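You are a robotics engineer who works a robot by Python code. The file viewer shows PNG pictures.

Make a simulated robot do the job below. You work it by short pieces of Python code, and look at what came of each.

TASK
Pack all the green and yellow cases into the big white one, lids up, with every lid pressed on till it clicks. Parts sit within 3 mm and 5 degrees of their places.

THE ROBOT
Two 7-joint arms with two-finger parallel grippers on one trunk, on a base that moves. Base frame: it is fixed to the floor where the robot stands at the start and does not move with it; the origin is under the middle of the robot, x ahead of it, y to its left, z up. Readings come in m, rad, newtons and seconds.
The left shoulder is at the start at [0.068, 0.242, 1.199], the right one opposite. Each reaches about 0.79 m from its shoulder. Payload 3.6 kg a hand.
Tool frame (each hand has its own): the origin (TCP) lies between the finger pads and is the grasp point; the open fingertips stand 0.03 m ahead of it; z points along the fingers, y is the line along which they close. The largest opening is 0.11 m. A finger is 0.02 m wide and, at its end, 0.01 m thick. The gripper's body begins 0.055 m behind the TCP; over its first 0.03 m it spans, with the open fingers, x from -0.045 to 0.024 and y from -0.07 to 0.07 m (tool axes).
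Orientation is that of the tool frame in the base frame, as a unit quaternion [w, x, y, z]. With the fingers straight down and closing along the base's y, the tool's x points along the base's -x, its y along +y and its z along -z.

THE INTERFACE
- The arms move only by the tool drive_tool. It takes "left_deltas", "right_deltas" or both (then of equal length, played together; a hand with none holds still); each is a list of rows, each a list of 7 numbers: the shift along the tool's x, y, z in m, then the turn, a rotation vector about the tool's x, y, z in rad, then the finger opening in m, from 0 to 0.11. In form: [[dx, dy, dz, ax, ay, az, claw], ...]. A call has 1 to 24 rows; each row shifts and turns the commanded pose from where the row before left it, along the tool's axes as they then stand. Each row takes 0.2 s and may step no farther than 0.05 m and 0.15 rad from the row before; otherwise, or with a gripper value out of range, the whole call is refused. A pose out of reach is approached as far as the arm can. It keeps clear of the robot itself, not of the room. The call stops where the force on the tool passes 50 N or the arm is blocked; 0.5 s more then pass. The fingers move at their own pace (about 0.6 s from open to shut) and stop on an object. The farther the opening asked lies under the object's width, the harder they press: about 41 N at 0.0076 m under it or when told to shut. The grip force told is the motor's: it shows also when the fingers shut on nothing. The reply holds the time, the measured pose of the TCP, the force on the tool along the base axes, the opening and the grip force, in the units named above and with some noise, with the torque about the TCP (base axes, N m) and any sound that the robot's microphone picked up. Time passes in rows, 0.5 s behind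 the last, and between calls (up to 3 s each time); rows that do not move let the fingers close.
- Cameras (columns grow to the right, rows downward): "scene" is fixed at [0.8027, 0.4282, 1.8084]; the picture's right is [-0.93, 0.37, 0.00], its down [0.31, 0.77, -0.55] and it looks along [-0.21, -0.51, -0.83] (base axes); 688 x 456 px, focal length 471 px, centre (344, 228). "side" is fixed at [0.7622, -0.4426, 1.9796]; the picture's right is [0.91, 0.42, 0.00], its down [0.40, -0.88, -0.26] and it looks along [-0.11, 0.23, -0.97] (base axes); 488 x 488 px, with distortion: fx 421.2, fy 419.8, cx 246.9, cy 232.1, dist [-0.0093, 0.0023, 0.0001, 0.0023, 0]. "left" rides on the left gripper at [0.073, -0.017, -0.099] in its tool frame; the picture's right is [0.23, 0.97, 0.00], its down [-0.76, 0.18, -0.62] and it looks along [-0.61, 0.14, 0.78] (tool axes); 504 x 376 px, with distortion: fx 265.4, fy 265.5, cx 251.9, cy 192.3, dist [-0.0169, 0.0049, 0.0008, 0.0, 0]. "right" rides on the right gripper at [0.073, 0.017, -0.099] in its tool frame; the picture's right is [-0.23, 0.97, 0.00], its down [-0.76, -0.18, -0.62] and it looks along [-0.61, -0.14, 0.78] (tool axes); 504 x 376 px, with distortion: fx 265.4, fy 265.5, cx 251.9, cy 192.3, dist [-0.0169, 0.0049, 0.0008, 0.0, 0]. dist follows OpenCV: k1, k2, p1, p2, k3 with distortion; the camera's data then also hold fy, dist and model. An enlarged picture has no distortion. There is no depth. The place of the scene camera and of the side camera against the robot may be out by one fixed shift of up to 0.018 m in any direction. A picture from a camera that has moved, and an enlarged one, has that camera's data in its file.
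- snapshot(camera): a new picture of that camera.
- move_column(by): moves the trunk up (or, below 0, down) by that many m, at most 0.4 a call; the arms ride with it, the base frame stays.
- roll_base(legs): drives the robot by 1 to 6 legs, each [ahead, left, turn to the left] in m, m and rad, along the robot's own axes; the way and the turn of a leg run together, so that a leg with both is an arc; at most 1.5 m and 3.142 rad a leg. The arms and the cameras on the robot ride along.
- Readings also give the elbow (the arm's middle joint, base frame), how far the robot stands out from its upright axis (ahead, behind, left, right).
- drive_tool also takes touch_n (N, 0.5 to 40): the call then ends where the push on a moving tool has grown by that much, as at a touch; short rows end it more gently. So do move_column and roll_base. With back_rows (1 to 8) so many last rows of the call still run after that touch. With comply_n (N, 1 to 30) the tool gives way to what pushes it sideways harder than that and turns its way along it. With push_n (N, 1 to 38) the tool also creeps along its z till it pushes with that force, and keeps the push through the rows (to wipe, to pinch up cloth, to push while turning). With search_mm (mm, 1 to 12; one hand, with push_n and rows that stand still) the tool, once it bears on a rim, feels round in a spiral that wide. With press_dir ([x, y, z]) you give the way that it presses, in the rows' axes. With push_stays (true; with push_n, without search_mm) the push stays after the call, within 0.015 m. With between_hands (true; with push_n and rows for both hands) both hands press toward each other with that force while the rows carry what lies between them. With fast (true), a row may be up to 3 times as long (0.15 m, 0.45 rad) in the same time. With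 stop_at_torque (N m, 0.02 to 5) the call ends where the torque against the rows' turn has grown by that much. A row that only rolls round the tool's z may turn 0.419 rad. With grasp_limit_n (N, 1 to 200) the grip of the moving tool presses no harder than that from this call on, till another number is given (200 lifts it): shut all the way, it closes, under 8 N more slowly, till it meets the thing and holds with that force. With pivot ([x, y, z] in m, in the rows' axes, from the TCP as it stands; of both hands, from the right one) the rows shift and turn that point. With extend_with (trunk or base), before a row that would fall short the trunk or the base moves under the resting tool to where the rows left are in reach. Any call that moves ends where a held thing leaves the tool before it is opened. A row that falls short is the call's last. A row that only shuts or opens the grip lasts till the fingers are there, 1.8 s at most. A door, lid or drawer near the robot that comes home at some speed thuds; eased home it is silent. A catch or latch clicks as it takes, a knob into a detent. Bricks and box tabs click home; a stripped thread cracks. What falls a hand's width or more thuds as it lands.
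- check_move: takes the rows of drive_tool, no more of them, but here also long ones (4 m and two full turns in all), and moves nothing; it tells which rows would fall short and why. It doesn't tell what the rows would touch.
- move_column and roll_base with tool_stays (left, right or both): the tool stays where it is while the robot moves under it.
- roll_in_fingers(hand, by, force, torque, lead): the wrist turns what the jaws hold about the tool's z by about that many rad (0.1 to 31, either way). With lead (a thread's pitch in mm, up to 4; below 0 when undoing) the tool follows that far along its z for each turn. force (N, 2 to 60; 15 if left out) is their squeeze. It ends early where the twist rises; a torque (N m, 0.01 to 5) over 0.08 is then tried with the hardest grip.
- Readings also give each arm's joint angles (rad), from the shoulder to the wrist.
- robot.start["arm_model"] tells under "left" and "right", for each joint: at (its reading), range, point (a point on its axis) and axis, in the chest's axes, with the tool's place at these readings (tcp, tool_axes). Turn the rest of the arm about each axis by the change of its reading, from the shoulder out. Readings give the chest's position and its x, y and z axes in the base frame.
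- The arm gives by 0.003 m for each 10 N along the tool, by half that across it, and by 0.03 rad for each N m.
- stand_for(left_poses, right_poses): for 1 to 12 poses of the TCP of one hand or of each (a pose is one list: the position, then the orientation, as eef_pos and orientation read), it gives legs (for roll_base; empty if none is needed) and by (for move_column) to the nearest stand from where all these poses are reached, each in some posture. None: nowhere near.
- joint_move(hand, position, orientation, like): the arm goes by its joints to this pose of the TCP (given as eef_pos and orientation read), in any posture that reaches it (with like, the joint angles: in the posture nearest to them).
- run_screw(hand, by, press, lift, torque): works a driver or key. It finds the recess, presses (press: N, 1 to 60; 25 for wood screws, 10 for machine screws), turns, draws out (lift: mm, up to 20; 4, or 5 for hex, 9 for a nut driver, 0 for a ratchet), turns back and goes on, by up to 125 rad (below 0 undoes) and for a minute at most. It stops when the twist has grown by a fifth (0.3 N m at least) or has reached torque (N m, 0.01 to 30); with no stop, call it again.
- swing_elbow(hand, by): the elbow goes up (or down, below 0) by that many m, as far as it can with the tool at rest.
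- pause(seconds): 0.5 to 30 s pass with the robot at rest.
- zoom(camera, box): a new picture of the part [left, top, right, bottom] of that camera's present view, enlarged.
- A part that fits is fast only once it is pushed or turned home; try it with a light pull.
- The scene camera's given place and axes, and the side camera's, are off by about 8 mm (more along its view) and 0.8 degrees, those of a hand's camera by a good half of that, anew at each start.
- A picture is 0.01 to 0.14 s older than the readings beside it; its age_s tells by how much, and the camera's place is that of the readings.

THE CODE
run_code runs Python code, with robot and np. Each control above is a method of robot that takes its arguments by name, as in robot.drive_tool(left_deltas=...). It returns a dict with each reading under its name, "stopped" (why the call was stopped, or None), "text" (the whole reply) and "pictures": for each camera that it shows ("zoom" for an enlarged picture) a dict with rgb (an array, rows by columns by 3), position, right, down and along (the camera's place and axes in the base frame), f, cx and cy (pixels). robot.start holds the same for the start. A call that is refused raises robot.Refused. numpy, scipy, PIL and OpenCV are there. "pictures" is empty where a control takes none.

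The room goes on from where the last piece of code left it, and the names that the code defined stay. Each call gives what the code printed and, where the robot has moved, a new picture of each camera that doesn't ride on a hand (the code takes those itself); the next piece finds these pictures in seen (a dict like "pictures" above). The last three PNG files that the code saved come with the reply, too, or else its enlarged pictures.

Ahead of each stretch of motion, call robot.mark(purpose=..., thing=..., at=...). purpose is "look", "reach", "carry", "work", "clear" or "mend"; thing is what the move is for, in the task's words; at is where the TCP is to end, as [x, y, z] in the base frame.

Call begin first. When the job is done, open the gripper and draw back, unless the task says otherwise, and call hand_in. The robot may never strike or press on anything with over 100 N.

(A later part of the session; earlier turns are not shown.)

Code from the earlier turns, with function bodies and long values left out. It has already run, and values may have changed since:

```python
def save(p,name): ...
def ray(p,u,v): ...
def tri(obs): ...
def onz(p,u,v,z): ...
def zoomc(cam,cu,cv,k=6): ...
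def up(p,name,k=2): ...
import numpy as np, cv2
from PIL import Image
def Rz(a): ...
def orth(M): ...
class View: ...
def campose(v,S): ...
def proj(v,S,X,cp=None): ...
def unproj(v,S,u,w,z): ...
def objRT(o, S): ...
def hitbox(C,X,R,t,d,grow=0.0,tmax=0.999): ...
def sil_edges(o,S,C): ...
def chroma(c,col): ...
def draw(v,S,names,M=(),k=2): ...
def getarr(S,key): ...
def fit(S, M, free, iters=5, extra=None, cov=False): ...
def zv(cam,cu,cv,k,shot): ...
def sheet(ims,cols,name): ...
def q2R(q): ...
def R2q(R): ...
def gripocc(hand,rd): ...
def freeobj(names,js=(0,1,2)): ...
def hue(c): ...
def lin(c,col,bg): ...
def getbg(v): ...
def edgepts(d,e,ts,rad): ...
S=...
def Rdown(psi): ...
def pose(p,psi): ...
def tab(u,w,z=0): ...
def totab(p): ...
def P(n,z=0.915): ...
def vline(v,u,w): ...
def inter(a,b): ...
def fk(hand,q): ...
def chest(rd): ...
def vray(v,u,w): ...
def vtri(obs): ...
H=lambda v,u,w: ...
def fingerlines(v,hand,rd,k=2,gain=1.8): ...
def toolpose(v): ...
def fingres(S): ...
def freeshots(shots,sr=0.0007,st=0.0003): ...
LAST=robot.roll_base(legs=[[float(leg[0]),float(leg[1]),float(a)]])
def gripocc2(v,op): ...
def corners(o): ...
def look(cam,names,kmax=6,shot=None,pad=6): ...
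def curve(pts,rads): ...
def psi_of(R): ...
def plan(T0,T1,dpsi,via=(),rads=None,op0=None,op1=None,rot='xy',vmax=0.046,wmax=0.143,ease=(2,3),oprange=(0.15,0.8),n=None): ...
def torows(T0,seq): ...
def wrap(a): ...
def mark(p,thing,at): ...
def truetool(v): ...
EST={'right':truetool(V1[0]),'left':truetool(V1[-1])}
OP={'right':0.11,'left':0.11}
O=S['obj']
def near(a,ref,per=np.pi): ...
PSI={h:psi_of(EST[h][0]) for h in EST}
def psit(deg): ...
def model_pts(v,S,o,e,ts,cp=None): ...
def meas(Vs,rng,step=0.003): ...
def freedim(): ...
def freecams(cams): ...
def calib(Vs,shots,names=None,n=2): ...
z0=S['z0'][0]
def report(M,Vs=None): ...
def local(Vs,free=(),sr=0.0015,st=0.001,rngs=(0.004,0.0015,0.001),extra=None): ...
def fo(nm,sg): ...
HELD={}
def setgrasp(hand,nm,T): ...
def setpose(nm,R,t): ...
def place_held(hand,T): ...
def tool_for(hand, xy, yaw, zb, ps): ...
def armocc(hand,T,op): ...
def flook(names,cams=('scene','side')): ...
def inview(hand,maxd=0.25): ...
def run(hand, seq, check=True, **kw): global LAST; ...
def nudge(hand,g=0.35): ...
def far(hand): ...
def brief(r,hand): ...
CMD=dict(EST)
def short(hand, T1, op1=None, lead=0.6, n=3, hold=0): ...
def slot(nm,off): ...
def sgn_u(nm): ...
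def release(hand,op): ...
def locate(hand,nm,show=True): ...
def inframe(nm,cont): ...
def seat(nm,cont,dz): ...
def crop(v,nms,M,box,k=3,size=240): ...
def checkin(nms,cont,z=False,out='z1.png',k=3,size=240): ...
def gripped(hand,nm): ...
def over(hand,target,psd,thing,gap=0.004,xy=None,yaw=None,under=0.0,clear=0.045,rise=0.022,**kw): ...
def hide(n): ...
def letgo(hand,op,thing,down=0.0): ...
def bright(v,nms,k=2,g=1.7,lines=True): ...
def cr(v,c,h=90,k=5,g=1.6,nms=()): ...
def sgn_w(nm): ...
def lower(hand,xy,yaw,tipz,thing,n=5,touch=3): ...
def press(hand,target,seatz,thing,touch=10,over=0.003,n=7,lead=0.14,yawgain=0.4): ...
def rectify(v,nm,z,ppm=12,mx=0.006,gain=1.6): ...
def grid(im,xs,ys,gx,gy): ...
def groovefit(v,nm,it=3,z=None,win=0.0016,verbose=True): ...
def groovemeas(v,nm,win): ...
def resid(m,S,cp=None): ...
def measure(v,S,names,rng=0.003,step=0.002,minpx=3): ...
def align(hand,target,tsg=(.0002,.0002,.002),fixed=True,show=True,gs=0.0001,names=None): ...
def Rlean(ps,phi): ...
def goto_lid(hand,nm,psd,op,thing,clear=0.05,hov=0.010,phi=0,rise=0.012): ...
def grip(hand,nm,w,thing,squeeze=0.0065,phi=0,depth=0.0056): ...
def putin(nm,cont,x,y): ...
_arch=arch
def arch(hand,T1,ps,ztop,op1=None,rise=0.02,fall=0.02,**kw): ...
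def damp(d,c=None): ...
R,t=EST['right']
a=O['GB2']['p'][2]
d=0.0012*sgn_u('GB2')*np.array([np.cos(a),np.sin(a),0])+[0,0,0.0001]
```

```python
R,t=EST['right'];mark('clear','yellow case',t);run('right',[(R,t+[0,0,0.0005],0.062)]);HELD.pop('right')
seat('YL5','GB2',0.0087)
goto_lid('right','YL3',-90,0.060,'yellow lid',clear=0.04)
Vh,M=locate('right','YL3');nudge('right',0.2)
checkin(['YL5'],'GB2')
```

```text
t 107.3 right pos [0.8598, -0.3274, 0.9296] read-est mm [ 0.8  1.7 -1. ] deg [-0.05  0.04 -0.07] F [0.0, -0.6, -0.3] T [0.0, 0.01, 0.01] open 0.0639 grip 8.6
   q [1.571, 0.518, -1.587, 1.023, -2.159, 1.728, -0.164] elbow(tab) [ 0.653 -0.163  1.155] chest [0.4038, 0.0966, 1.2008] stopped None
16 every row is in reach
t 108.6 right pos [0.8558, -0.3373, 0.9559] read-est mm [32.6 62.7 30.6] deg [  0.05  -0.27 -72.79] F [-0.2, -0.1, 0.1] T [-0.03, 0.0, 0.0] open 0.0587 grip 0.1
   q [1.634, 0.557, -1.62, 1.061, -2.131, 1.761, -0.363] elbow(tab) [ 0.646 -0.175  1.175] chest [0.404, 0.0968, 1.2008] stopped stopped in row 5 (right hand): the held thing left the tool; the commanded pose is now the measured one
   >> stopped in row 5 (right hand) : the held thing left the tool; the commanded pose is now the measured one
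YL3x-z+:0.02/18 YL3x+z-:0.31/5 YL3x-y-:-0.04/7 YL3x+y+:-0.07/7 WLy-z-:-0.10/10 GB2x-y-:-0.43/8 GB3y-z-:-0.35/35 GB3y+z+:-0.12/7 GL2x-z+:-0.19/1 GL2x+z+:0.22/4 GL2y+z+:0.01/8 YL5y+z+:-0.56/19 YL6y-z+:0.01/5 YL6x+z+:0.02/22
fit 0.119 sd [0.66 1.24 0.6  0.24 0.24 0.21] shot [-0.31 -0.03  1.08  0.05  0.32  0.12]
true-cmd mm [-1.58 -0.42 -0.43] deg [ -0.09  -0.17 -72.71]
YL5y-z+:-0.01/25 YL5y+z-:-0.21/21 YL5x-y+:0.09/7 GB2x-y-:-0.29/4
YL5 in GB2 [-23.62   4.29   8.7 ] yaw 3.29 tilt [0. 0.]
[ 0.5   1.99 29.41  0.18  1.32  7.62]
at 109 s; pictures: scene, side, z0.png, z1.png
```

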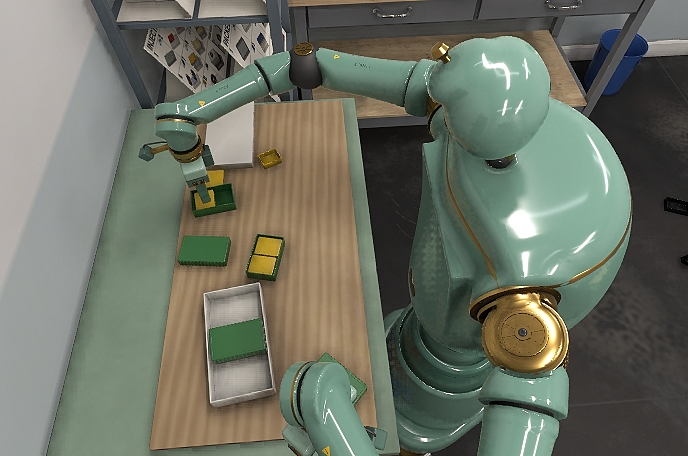

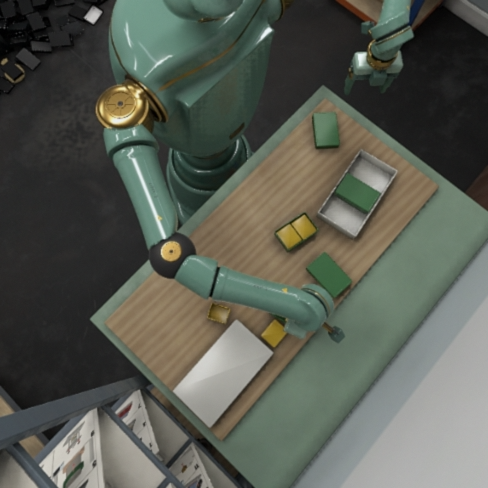

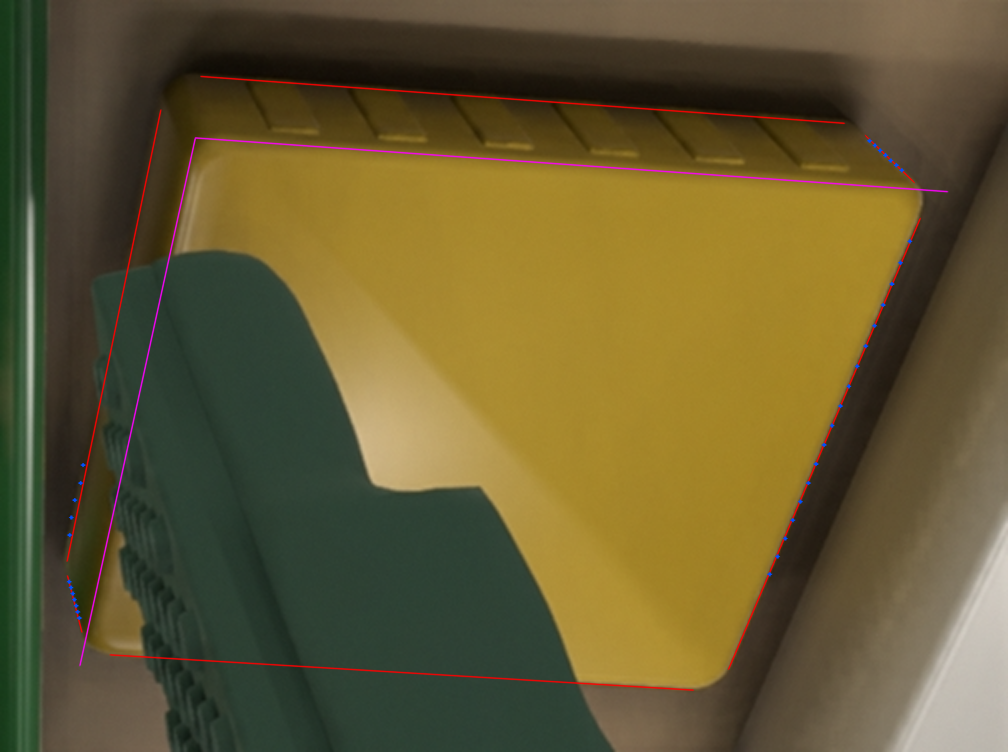

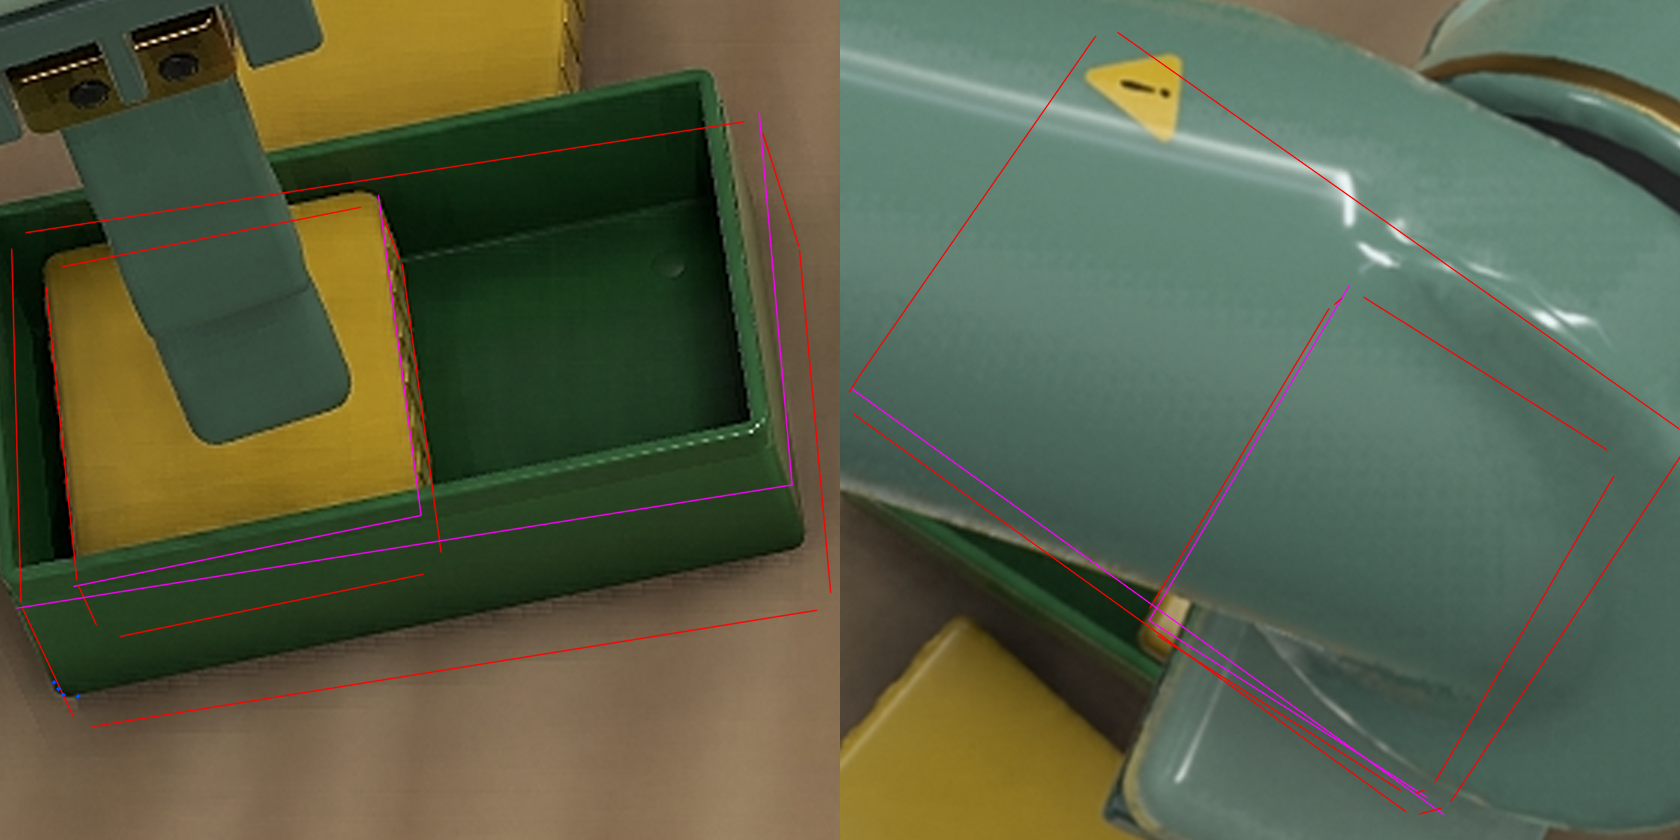

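```python
import inspect
CMD['right']=EST['right']
PSI['right']=near(psi_of(EST['right'][0]),psit(-162),2*np.pi)
print(np.degrees(PSI['right']), EST['right'])
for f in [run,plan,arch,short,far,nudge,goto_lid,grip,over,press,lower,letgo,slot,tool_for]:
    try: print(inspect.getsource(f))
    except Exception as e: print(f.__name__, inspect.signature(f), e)
```

```text
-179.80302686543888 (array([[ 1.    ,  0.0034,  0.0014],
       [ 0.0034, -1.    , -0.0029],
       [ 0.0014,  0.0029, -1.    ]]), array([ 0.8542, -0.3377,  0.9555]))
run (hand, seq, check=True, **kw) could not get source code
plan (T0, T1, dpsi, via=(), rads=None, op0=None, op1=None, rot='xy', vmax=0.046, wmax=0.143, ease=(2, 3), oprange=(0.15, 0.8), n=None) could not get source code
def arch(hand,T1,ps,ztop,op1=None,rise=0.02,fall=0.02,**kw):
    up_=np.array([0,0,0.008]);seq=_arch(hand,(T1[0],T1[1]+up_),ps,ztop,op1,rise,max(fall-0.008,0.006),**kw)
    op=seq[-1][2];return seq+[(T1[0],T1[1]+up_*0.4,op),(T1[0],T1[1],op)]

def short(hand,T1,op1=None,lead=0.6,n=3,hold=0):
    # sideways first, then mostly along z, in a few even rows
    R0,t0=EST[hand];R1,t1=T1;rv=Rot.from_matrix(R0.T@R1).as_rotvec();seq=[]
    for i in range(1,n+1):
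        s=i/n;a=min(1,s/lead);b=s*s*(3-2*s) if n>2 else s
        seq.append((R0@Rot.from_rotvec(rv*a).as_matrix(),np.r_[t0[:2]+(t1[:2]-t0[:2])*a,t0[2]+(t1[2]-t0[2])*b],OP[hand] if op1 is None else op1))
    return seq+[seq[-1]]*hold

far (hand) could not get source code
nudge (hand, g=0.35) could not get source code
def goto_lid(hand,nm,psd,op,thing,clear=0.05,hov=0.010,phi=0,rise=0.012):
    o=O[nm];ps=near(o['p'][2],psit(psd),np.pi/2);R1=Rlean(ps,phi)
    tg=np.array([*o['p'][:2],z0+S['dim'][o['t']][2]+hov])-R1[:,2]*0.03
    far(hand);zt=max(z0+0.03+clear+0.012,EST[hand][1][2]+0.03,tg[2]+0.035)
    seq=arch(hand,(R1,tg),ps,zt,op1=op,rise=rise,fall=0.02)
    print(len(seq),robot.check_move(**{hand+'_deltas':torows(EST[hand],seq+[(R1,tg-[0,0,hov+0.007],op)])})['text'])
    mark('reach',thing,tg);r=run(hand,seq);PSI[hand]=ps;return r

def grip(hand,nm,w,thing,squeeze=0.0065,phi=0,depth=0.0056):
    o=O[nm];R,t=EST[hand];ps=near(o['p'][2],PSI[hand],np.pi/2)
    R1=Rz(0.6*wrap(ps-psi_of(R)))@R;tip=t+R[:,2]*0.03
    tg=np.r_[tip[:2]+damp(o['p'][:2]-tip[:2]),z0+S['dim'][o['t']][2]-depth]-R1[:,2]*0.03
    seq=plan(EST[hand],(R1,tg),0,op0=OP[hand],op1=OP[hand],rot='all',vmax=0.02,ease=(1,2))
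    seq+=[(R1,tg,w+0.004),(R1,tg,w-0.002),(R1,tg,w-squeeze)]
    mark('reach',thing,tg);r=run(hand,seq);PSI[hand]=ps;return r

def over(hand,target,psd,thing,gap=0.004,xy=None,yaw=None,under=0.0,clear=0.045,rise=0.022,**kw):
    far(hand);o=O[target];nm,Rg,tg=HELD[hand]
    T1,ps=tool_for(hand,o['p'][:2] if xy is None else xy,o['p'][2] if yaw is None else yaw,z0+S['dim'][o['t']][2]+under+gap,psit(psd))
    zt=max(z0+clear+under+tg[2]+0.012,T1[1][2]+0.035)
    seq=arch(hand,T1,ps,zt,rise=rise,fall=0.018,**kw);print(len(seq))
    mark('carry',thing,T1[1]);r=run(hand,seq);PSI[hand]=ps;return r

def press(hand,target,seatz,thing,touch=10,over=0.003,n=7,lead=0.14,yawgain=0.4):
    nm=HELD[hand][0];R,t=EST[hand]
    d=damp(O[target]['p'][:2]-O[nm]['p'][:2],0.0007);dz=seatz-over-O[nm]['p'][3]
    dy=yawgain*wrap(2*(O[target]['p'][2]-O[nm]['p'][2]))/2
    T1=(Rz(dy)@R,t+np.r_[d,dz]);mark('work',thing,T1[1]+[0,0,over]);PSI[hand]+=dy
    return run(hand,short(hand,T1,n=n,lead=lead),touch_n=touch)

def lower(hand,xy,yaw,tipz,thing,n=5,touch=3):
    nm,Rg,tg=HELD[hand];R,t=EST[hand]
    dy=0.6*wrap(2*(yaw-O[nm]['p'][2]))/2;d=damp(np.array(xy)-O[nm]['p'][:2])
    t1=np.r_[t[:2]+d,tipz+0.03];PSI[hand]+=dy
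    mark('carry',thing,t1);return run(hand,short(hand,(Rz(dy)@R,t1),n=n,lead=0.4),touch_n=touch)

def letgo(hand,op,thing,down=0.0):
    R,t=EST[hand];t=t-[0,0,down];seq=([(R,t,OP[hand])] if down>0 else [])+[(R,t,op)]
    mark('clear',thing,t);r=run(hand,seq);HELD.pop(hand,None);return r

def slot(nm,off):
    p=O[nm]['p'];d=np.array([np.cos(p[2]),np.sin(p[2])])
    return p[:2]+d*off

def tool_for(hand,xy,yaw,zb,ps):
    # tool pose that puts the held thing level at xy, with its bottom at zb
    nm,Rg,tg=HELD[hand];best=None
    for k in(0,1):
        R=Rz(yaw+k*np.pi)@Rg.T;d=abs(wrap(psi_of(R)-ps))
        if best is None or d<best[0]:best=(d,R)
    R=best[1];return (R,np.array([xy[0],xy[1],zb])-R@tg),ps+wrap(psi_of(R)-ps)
at 109 s; pictures: none, as the robot has not moved
```

```python
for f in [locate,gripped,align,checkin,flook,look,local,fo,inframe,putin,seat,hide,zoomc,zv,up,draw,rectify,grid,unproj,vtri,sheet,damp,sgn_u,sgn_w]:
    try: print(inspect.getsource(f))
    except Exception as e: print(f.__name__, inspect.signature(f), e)
print({k:(np.round(totab(v['p'][:2]),4),round(np.degrees(v['p'][2])+17.6,1),np.round(v['p'][3:],4), {kk:vv for kk,vv in v.items() if kk!='p'}) for k,v in O.items()})
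```

```text
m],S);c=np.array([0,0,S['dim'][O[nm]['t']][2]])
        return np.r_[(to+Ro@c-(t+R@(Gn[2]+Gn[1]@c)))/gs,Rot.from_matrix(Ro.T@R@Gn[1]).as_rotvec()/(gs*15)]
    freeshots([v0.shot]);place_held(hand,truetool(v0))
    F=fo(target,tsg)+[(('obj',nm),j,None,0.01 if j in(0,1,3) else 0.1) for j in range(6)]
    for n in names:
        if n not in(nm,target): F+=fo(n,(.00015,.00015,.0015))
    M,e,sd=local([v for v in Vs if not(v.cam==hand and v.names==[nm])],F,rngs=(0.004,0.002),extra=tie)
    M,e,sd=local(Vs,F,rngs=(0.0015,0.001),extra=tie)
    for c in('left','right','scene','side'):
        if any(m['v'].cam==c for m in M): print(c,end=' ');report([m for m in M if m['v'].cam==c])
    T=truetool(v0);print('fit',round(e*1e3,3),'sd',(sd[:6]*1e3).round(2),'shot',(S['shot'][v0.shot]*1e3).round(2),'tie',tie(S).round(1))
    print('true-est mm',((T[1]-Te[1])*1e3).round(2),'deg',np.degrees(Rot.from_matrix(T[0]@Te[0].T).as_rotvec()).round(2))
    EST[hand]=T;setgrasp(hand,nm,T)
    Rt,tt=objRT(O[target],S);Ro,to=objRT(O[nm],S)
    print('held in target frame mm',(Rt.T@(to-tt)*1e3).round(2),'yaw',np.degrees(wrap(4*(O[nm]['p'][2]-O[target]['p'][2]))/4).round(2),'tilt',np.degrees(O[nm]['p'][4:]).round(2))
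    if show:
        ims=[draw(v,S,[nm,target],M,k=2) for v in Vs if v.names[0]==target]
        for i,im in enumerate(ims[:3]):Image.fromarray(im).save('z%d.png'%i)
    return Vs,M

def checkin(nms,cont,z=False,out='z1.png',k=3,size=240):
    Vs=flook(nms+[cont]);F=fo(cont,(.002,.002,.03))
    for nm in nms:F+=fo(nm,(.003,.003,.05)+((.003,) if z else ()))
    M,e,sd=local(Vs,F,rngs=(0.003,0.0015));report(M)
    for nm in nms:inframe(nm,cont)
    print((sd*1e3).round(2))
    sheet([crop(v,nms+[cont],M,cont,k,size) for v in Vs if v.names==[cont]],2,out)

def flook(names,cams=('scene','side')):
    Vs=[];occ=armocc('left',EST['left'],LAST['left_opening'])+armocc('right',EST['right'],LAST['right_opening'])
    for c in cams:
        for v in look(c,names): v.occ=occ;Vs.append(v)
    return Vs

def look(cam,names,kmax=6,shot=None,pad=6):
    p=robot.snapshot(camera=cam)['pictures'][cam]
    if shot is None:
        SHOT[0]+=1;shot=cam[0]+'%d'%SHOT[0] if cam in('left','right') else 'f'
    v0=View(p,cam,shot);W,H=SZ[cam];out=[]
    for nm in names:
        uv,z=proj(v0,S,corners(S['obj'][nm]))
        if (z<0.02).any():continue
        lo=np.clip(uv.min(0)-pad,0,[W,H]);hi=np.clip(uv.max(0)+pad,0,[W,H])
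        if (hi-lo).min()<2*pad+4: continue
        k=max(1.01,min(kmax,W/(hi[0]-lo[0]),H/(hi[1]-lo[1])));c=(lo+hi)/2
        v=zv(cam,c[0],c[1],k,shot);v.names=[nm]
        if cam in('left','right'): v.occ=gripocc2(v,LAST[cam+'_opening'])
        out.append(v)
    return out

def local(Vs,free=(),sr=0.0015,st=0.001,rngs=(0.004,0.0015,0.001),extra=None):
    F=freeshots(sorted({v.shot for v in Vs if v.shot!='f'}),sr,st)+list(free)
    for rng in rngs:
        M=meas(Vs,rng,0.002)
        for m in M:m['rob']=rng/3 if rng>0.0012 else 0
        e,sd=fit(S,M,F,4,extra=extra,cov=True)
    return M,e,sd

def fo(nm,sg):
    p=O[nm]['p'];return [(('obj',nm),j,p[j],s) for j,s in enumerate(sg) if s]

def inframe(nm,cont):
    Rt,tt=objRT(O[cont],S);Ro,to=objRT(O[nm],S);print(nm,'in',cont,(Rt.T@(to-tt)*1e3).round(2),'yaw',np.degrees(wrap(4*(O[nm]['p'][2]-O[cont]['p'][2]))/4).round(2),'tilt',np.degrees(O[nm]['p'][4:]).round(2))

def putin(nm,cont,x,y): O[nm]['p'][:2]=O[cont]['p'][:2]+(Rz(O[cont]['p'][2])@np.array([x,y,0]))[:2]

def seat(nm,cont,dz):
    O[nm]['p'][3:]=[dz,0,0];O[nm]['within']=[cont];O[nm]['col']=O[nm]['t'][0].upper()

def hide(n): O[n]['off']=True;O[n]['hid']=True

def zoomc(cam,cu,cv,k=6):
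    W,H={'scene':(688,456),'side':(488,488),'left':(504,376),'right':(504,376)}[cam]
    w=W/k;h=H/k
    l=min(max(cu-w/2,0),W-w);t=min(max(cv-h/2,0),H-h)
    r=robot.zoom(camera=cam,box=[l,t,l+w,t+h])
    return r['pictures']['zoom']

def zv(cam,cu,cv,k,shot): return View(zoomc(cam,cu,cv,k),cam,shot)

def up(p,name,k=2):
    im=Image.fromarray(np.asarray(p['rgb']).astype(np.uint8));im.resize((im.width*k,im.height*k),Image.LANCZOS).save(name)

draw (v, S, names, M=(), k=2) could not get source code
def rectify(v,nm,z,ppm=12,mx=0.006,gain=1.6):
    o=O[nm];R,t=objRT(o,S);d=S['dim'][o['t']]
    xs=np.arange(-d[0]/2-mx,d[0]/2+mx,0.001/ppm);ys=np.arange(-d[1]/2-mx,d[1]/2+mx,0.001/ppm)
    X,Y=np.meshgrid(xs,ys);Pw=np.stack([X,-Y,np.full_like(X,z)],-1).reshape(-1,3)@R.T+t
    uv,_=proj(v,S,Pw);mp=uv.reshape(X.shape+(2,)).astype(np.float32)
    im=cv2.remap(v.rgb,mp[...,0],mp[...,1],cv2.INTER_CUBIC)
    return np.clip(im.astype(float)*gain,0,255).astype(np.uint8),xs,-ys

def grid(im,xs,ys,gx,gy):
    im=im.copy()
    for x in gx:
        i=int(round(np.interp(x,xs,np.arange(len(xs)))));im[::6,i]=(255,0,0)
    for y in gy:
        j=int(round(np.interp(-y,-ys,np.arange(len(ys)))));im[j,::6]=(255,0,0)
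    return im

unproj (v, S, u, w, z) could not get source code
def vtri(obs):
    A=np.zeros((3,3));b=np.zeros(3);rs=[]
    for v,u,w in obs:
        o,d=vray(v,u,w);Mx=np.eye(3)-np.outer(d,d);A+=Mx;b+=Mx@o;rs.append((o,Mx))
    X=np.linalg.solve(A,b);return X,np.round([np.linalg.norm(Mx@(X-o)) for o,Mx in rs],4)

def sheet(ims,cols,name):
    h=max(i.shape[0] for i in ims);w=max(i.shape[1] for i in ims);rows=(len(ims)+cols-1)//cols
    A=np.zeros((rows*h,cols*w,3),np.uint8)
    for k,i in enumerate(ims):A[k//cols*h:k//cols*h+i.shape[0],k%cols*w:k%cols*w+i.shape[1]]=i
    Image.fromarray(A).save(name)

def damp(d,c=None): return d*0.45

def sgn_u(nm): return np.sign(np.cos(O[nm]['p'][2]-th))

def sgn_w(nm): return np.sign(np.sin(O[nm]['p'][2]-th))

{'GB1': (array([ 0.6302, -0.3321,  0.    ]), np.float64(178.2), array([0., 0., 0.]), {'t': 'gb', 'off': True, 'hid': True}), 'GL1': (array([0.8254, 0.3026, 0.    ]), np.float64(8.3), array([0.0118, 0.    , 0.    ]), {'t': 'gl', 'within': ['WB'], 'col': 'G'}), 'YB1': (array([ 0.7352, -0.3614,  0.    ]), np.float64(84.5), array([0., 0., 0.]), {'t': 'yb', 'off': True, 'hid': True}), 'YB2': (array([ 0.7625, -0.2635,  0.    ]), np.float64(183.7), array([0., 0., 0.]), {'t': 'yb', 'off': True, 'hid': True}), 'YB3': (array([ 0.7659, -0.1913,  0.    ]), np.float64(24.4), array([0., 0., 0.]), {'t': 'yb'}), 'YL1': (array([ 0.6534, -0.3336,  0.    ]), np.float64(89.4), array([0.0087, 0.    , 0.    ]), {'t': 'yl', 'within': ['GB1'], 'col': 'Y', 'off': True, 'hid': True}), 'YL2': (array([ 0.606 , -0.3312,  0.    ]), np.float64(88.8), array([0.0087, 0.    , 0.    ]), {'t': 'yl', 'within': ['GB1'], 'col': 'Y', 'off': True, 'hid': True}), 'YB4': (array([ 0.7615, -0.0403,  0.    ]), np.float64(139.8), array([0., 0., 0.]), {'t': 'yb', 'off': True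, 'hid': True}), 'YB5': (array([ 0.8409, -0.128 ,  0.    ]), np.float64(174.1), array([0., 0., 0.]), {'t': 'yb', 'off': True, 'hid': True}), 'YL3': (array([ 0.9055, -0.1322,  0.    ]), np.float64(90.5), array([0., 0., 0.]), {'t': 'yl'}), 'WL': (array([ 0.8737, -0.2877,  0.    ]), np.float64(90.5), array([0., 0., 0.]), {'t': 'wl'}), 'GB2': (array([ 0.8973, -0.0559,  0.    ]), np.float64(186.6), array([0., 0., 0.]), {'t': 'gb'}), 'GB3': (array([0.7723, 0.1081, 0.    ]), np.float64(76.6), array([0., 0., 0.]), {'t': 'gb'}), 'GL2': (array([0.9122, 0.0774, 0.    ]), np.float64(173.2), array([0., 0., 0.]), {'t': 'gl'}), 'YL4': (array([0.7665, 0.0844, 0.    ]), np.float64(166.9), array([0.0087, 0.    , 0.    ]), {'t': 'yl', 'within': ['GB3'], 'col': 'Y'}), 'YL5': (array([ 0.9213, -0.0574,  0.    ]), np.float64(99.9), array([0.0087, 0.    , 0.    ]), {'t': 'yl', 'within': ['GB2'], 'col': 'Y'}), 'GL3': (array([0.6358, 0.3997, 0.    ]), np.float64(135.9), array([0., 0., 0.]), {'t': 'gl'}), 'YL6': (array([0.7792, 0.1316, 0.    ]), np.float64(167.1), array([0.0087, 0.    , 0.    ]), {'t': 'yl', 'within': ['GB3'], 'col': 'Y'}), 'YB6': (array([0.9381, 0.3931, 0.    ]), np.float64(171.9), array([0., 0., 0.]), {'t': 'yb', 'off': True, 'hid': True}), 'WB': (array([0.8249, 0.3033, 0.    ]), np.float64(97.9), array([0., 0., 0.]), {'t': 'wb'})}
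at 109 s; pictures: none, as the robot has not moved
```

```python
Vs=flook(['GB2'])
pr=robot.snapshot(camera='right')['pictures']['right'];up(pr,'z2.png',2)
for i,v in enumerate(Vs): Image.fromarray(draw(v,S,['GB2','YL5'],k=2)).save('z%d.png'%i)
```

```text
at 109 s; pictures: z2.png, z0.png, z1.png
```

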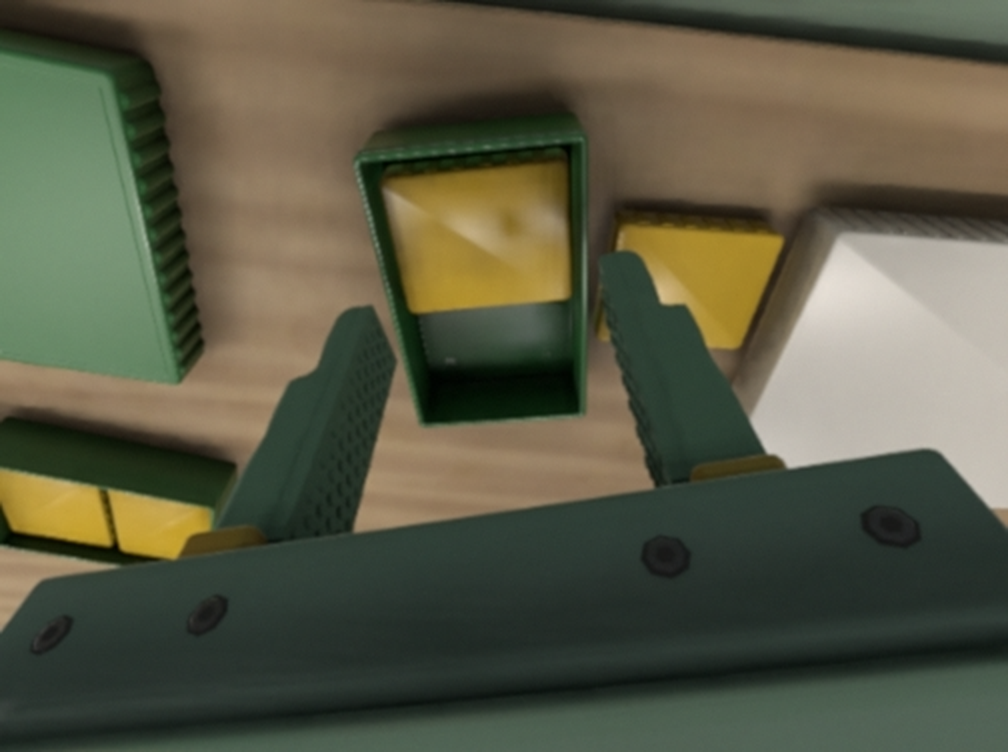

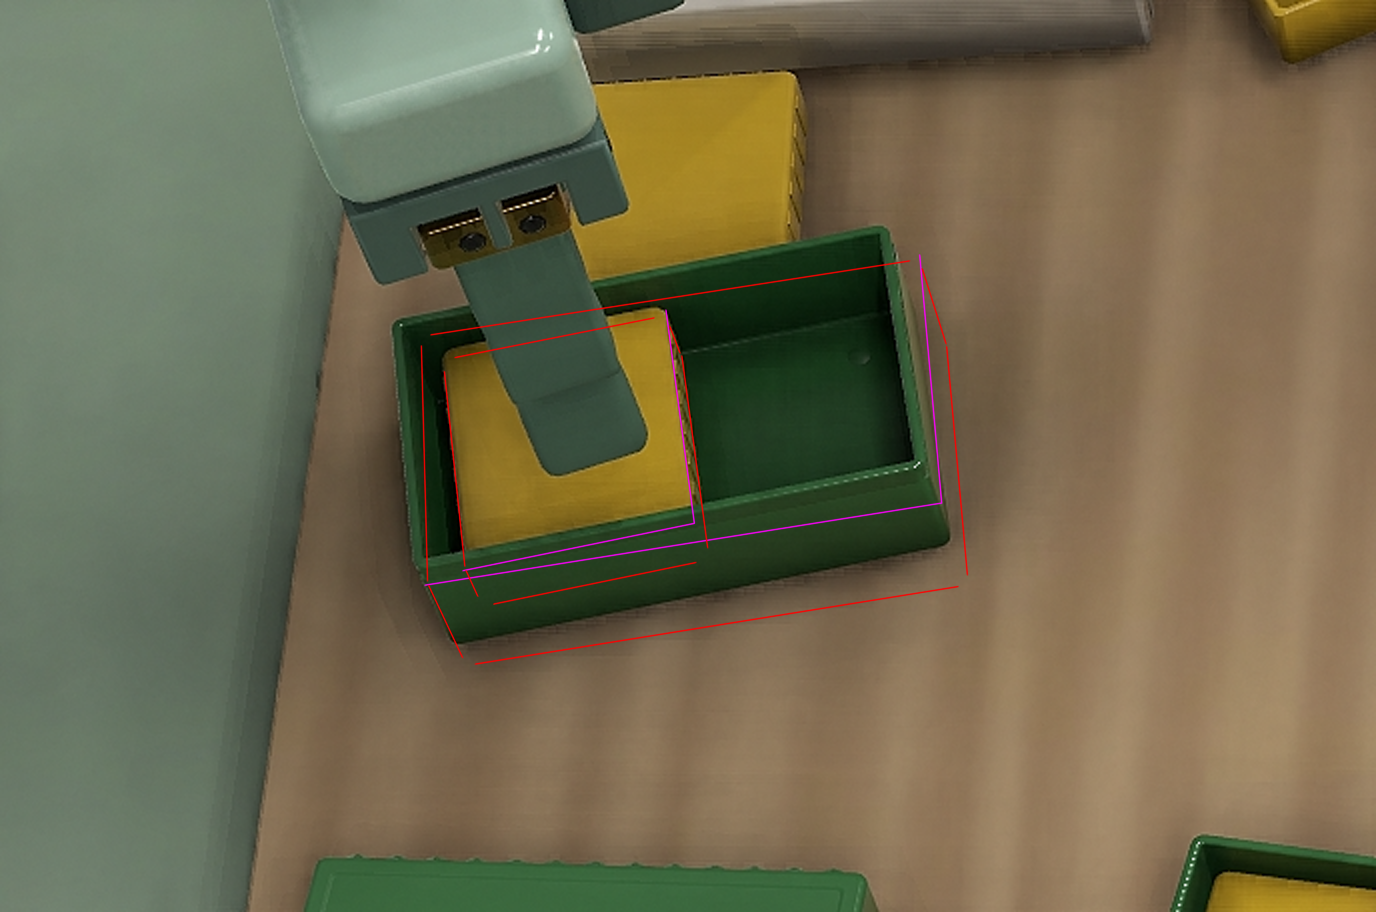

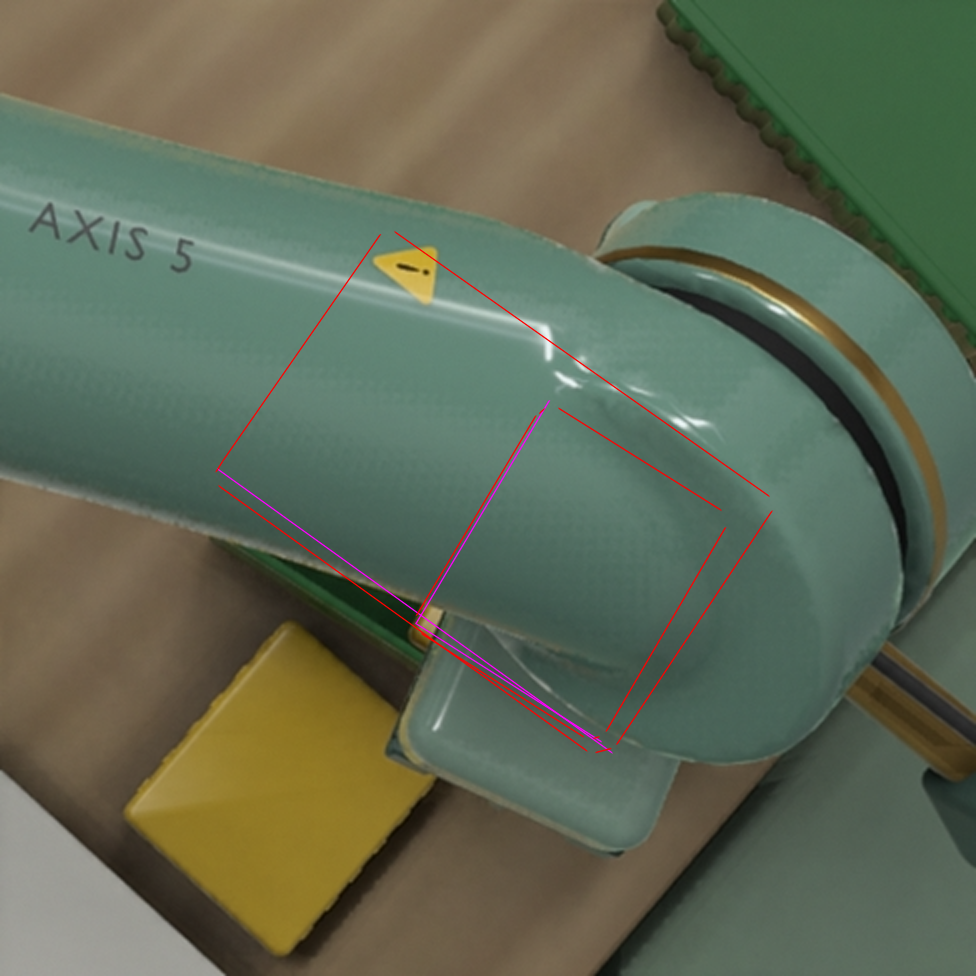

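```python
v=Vs[0]
P=np.array([unproj(v,S,u/2,w/2,z0+0.0293) for u,w in [(391,320),(889,225),(924,469),(414,565)]])
print(np.round([totab(p) for p in P],4))
c=P.mean(0);d=(P[1]-P[0])+(P[2]-P[3]);yaw=np.arctan2(d[1],d[0])
print(np.linalg.norm(P[1]-P[0]),np.linalg.norm(P[2]-P[1]))
O['GB2']['p'][:3]=[c[0],c[1],near(yaw,O['GB2']['p'][2],np.pi)]
print(totab(c),np.degrees(O['GB2']['p'][2])+17.6)
O['YL5']['p'][2]=O['GB2']['p'][2]-np.pi/2;putin('YL5','GB2',-0.021,0)
Vh=look('right',inview('right'));print([x.names for x in Vh])
Va=Vh+flook(['GB2','YL5','YL3'])
F=fo('GB2',(.002,.002,.03))+fo('YL5',(.003,.003,.05))
M,e,sd=local(Va,F,rngs=(0.003,0.0015,0.001));report(M);inframe('YL5','GB2')
print(totab(O['GB2']['p'][:2]),np.degrees(O['GB2']['p'][2])+17.6,(sd*1e3).round(2))
for i,v in enumerate([x for x in Va if x.names==['GB2']][:2]): Image.fromarray(draw(v,S,['GB2','YL5'],M,k=2)).save('z%d.png'%i)
```

```text
[[ 0.9571 -0.0855  0.9003]
 [ 0.8573 -0.102   0.9003]
 [ 0.8471 -0.0386  0.9003]
 [ 0.9464 -0.0233  0.9003]]
0.10115707882704802 0.06418356305657213
[ 0.902  -0.0624  0.9003] 189.07989325178053
[['YB3'], ['YL3'], ['WL'], ['GB2'], ['GB3'], ['GL2'], ['YL4'], ['YL5'], ['YL6']]
YL3x-z+:-0.03/18 YL3x+z-:0.33/4 YL3x-y-:0.08/7 YL3x+y+:-0.14/7 WLy-z-:0.10/10 GB2y-z+:0.20/35 GB2y+z+:0.12/40 GB2x-z-:-0.03/32 GB2x+z+:0.04/32 GB2x-y-:-0.16/14 GB2x-y+:-0.08/14 GB3y-z-:-0.29/36 GB3y+z+:-0.14/11 GL2x-z+:-0.25/1 GL2x+z+:0.11/4 GL2y+z+:-0.10/8 YL5y-z-:0.01/2 YL5y+z+:0.04/27 YL5x-z+:-0.01/22 YL5x+z+:-0.02/22 YL6y-z+:0.02/6 YL6x+z+:0.00/22 GB2y-z-:-0.16/40 GB2y+z+:0.02/16 GB2x-z+:0.15/26 GB2x+z-:-0.10/32 GB2x-y-:-0.11/14 GB2x+y+:-0.14/14 YL5y-z+:0.06/26 YL5y+z-:-0.14/22 YL5x-y+:-0.18/4 YL3y+z-:-0.47/17 YL3x-z+:0.02/17 YL3x-y+:-0.58/7 YL3y+z-:-0.51/24 YL3x-z-:-0.50/22
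YL5 in GB2 [-19.49  -0.17   8.7 ] yaw 0.52 tilt [0. 0.]
[ 0.9025 -0.0634  0.    ] 189.79290765113922 [0.49 1.04 0.32 0.2  0.14 0.11 0.06 0.07 1.72 0.06 0.07 2.27]
at 109 s; pictures: z0.png, z1.png
```

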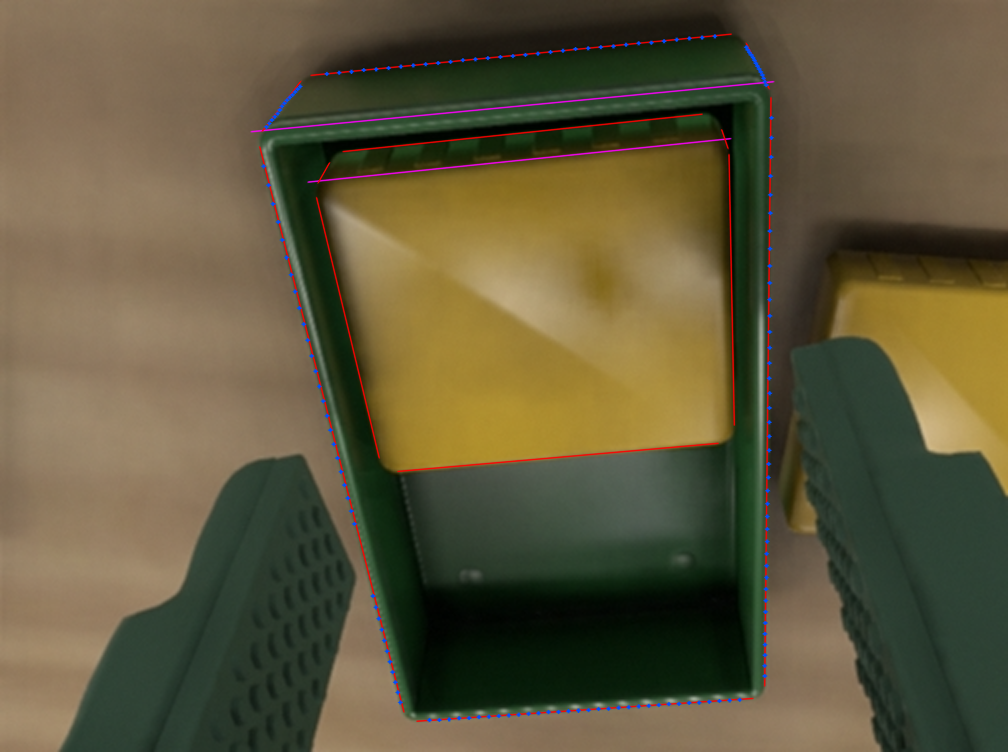

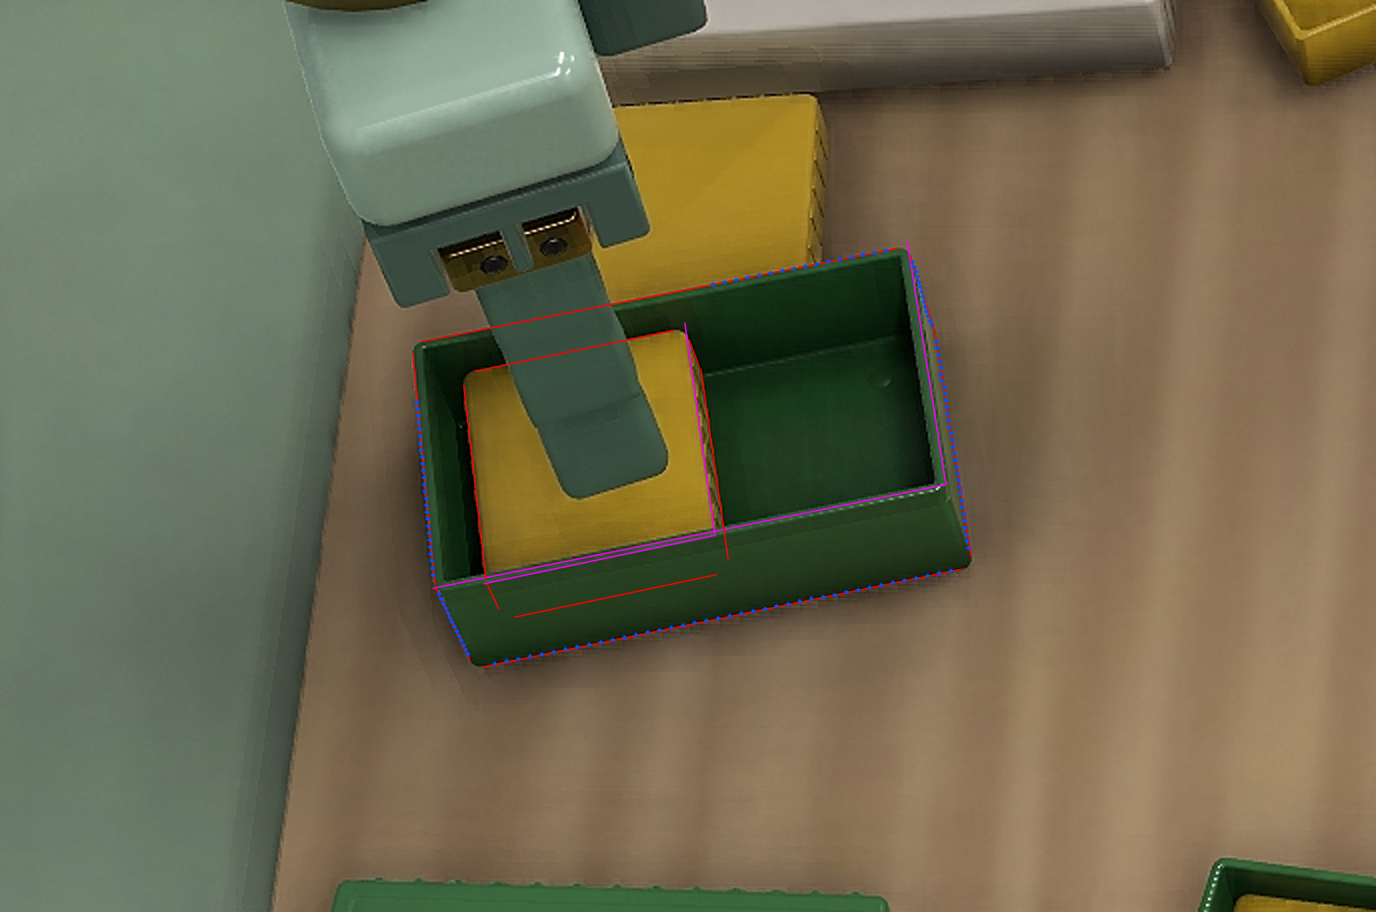

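```python
EST['right']=truetool(Vh[0])
g=O['GB2']['p'];ps=near(g[2],PSI['right'],np.pi)
print(np.degrees(ps),np.degrees(PSI['right']),np.round(Rdown(ps),3))
tg=np.r_[slot('GB2',0.021),z0+0.014+0.03]
seq=short('right',(Rdown(ps),tg),op1=0.012,lead=0.42,n=7)
print(np.round(torows(EST['right'],seq),4))
print(robot.check_move(right_deltas=torows(EST['right'],seq+[(Rdown(ps),np.r_[slot('GB2',0.007),tg[2]],0.012)]))['text'])
print(CMD['right'],LAST['right_eef_pos'] if 'right_eef_pos' in LAST else LAST.keys())
```

```text
-187.80709234886078 -179.80302686543888 [[ 0.991 -0.136  0.   ]
 [-0.136 -0.991  0.   ]
 [ 0.     0.    -1.   ]]
[[-0.0116 -0.0025  0.0022  0.0008 -0.0003  0.0475  0.012 ]
 [-0.0117 -0.002   0.0058  0.0008 -0.0003  0.0475  0.012 ]
 [-0.0111 -0.0014  0.0079  0.0008 -0.0003  0.0447  0.012 ]
 [-0.      0.      0.0086  0.      0.      0.      0.012 ]
 [-0.      0.      0.0079  0.      0.      0.      0.012 ]
 [-0.      0.      0.0058  0.      0.      0.      0.012 ]
 [-0.      0.      0.0022  0.      0.      0.      0.012 ]]
every row is in reach
(array([[ 1.    ,  0.0034,  0.0014],
       [ 0.0034, -1.    , -0.0029],
       [ 0.0014,  0.0029, -1.    ]]), array([ 0.8542, -0.3377,  0.9555])) [0.8558, -0.3373, 0.9559]
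at 109 s; pictures: scene, side
```

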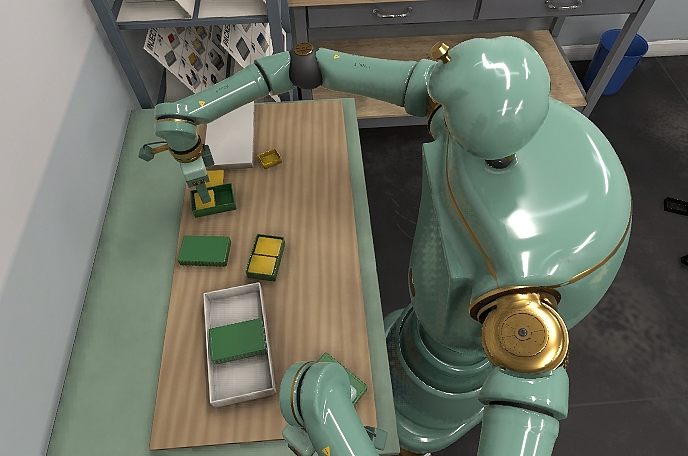

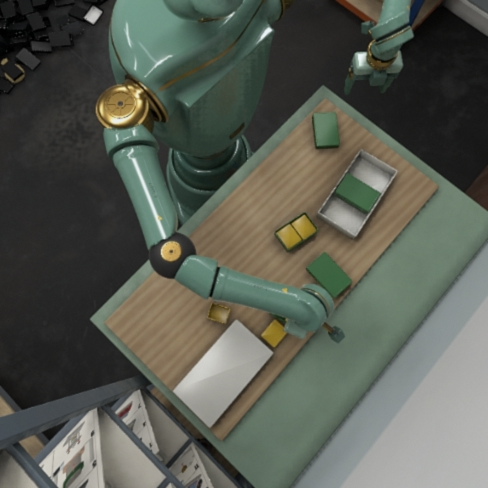

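```python
mark('mend','yellow case in the green case',tg)
r=run('right',seq,touch_n=5);PSI['right']=ps
Vh,M=locate('right','GB2')
Rt,tt=objRT(O['GB2'],S);R,t=EST['right'];print('tip in box',(Rt.T@(t+R[:,2]*0.03-tt)*1e3).round(1));inframe('YL5','GB2')
up(robot.snapshot(camera='right')['pictures']['right'],'z1.png')
```

```text
t 111.7 right pos [0.8213, -0.3321, 0.9157] read-est mm [ 1.1 -1.6  0.7] deg [ 0.11 -0.12 -0.1 ] F [-0.4, -0.2, 0.2] T [0.01, -0.01, 0.01] open 0.0116 grip 0.1
   q [1.539, 0.665, -1.593, 1.26, -2.171, 1.689, -0.094] elbow(tab) [ 0.629 -0.199  1.152] chest [0.4039, 0.0966, 1.2009] stopped None
YL3y+z+:-0.03/27 YL3x-z+:-0.01/22 YL3x+z-:0.16/4 YL3x-y-:-0.05/7 YL3x+y+:-0.07/7 WLy-z-:-0.15/2 GB2y-z+:0.13/26 GB2y+z+:0.11/35 GB2x-z+:0.00/12 GB2x+z+:0.03/2 GL2x+z+:-0.33/1 GL2y+z+:-0.04/3 YL5y-z-:0.07/18 YL5y+z+:0.06/27 YL5x-z+:0.01/22 YL5x+z+:0.02/22
fit 0.065 sd [0.96 1.28 0.93 0.19 0.19 0.11] shot [ 0.43  0.82  0.45 -0.82  0.15 -1.06]
tip in box [20.9  1.1 14.4]
YL5 in GB2 [-19.32  -0.18   8.7 ] yaw 0.47 tilt [0. 0.]
at 112 s; pictures: scene, side, z0.png, z1.png
```

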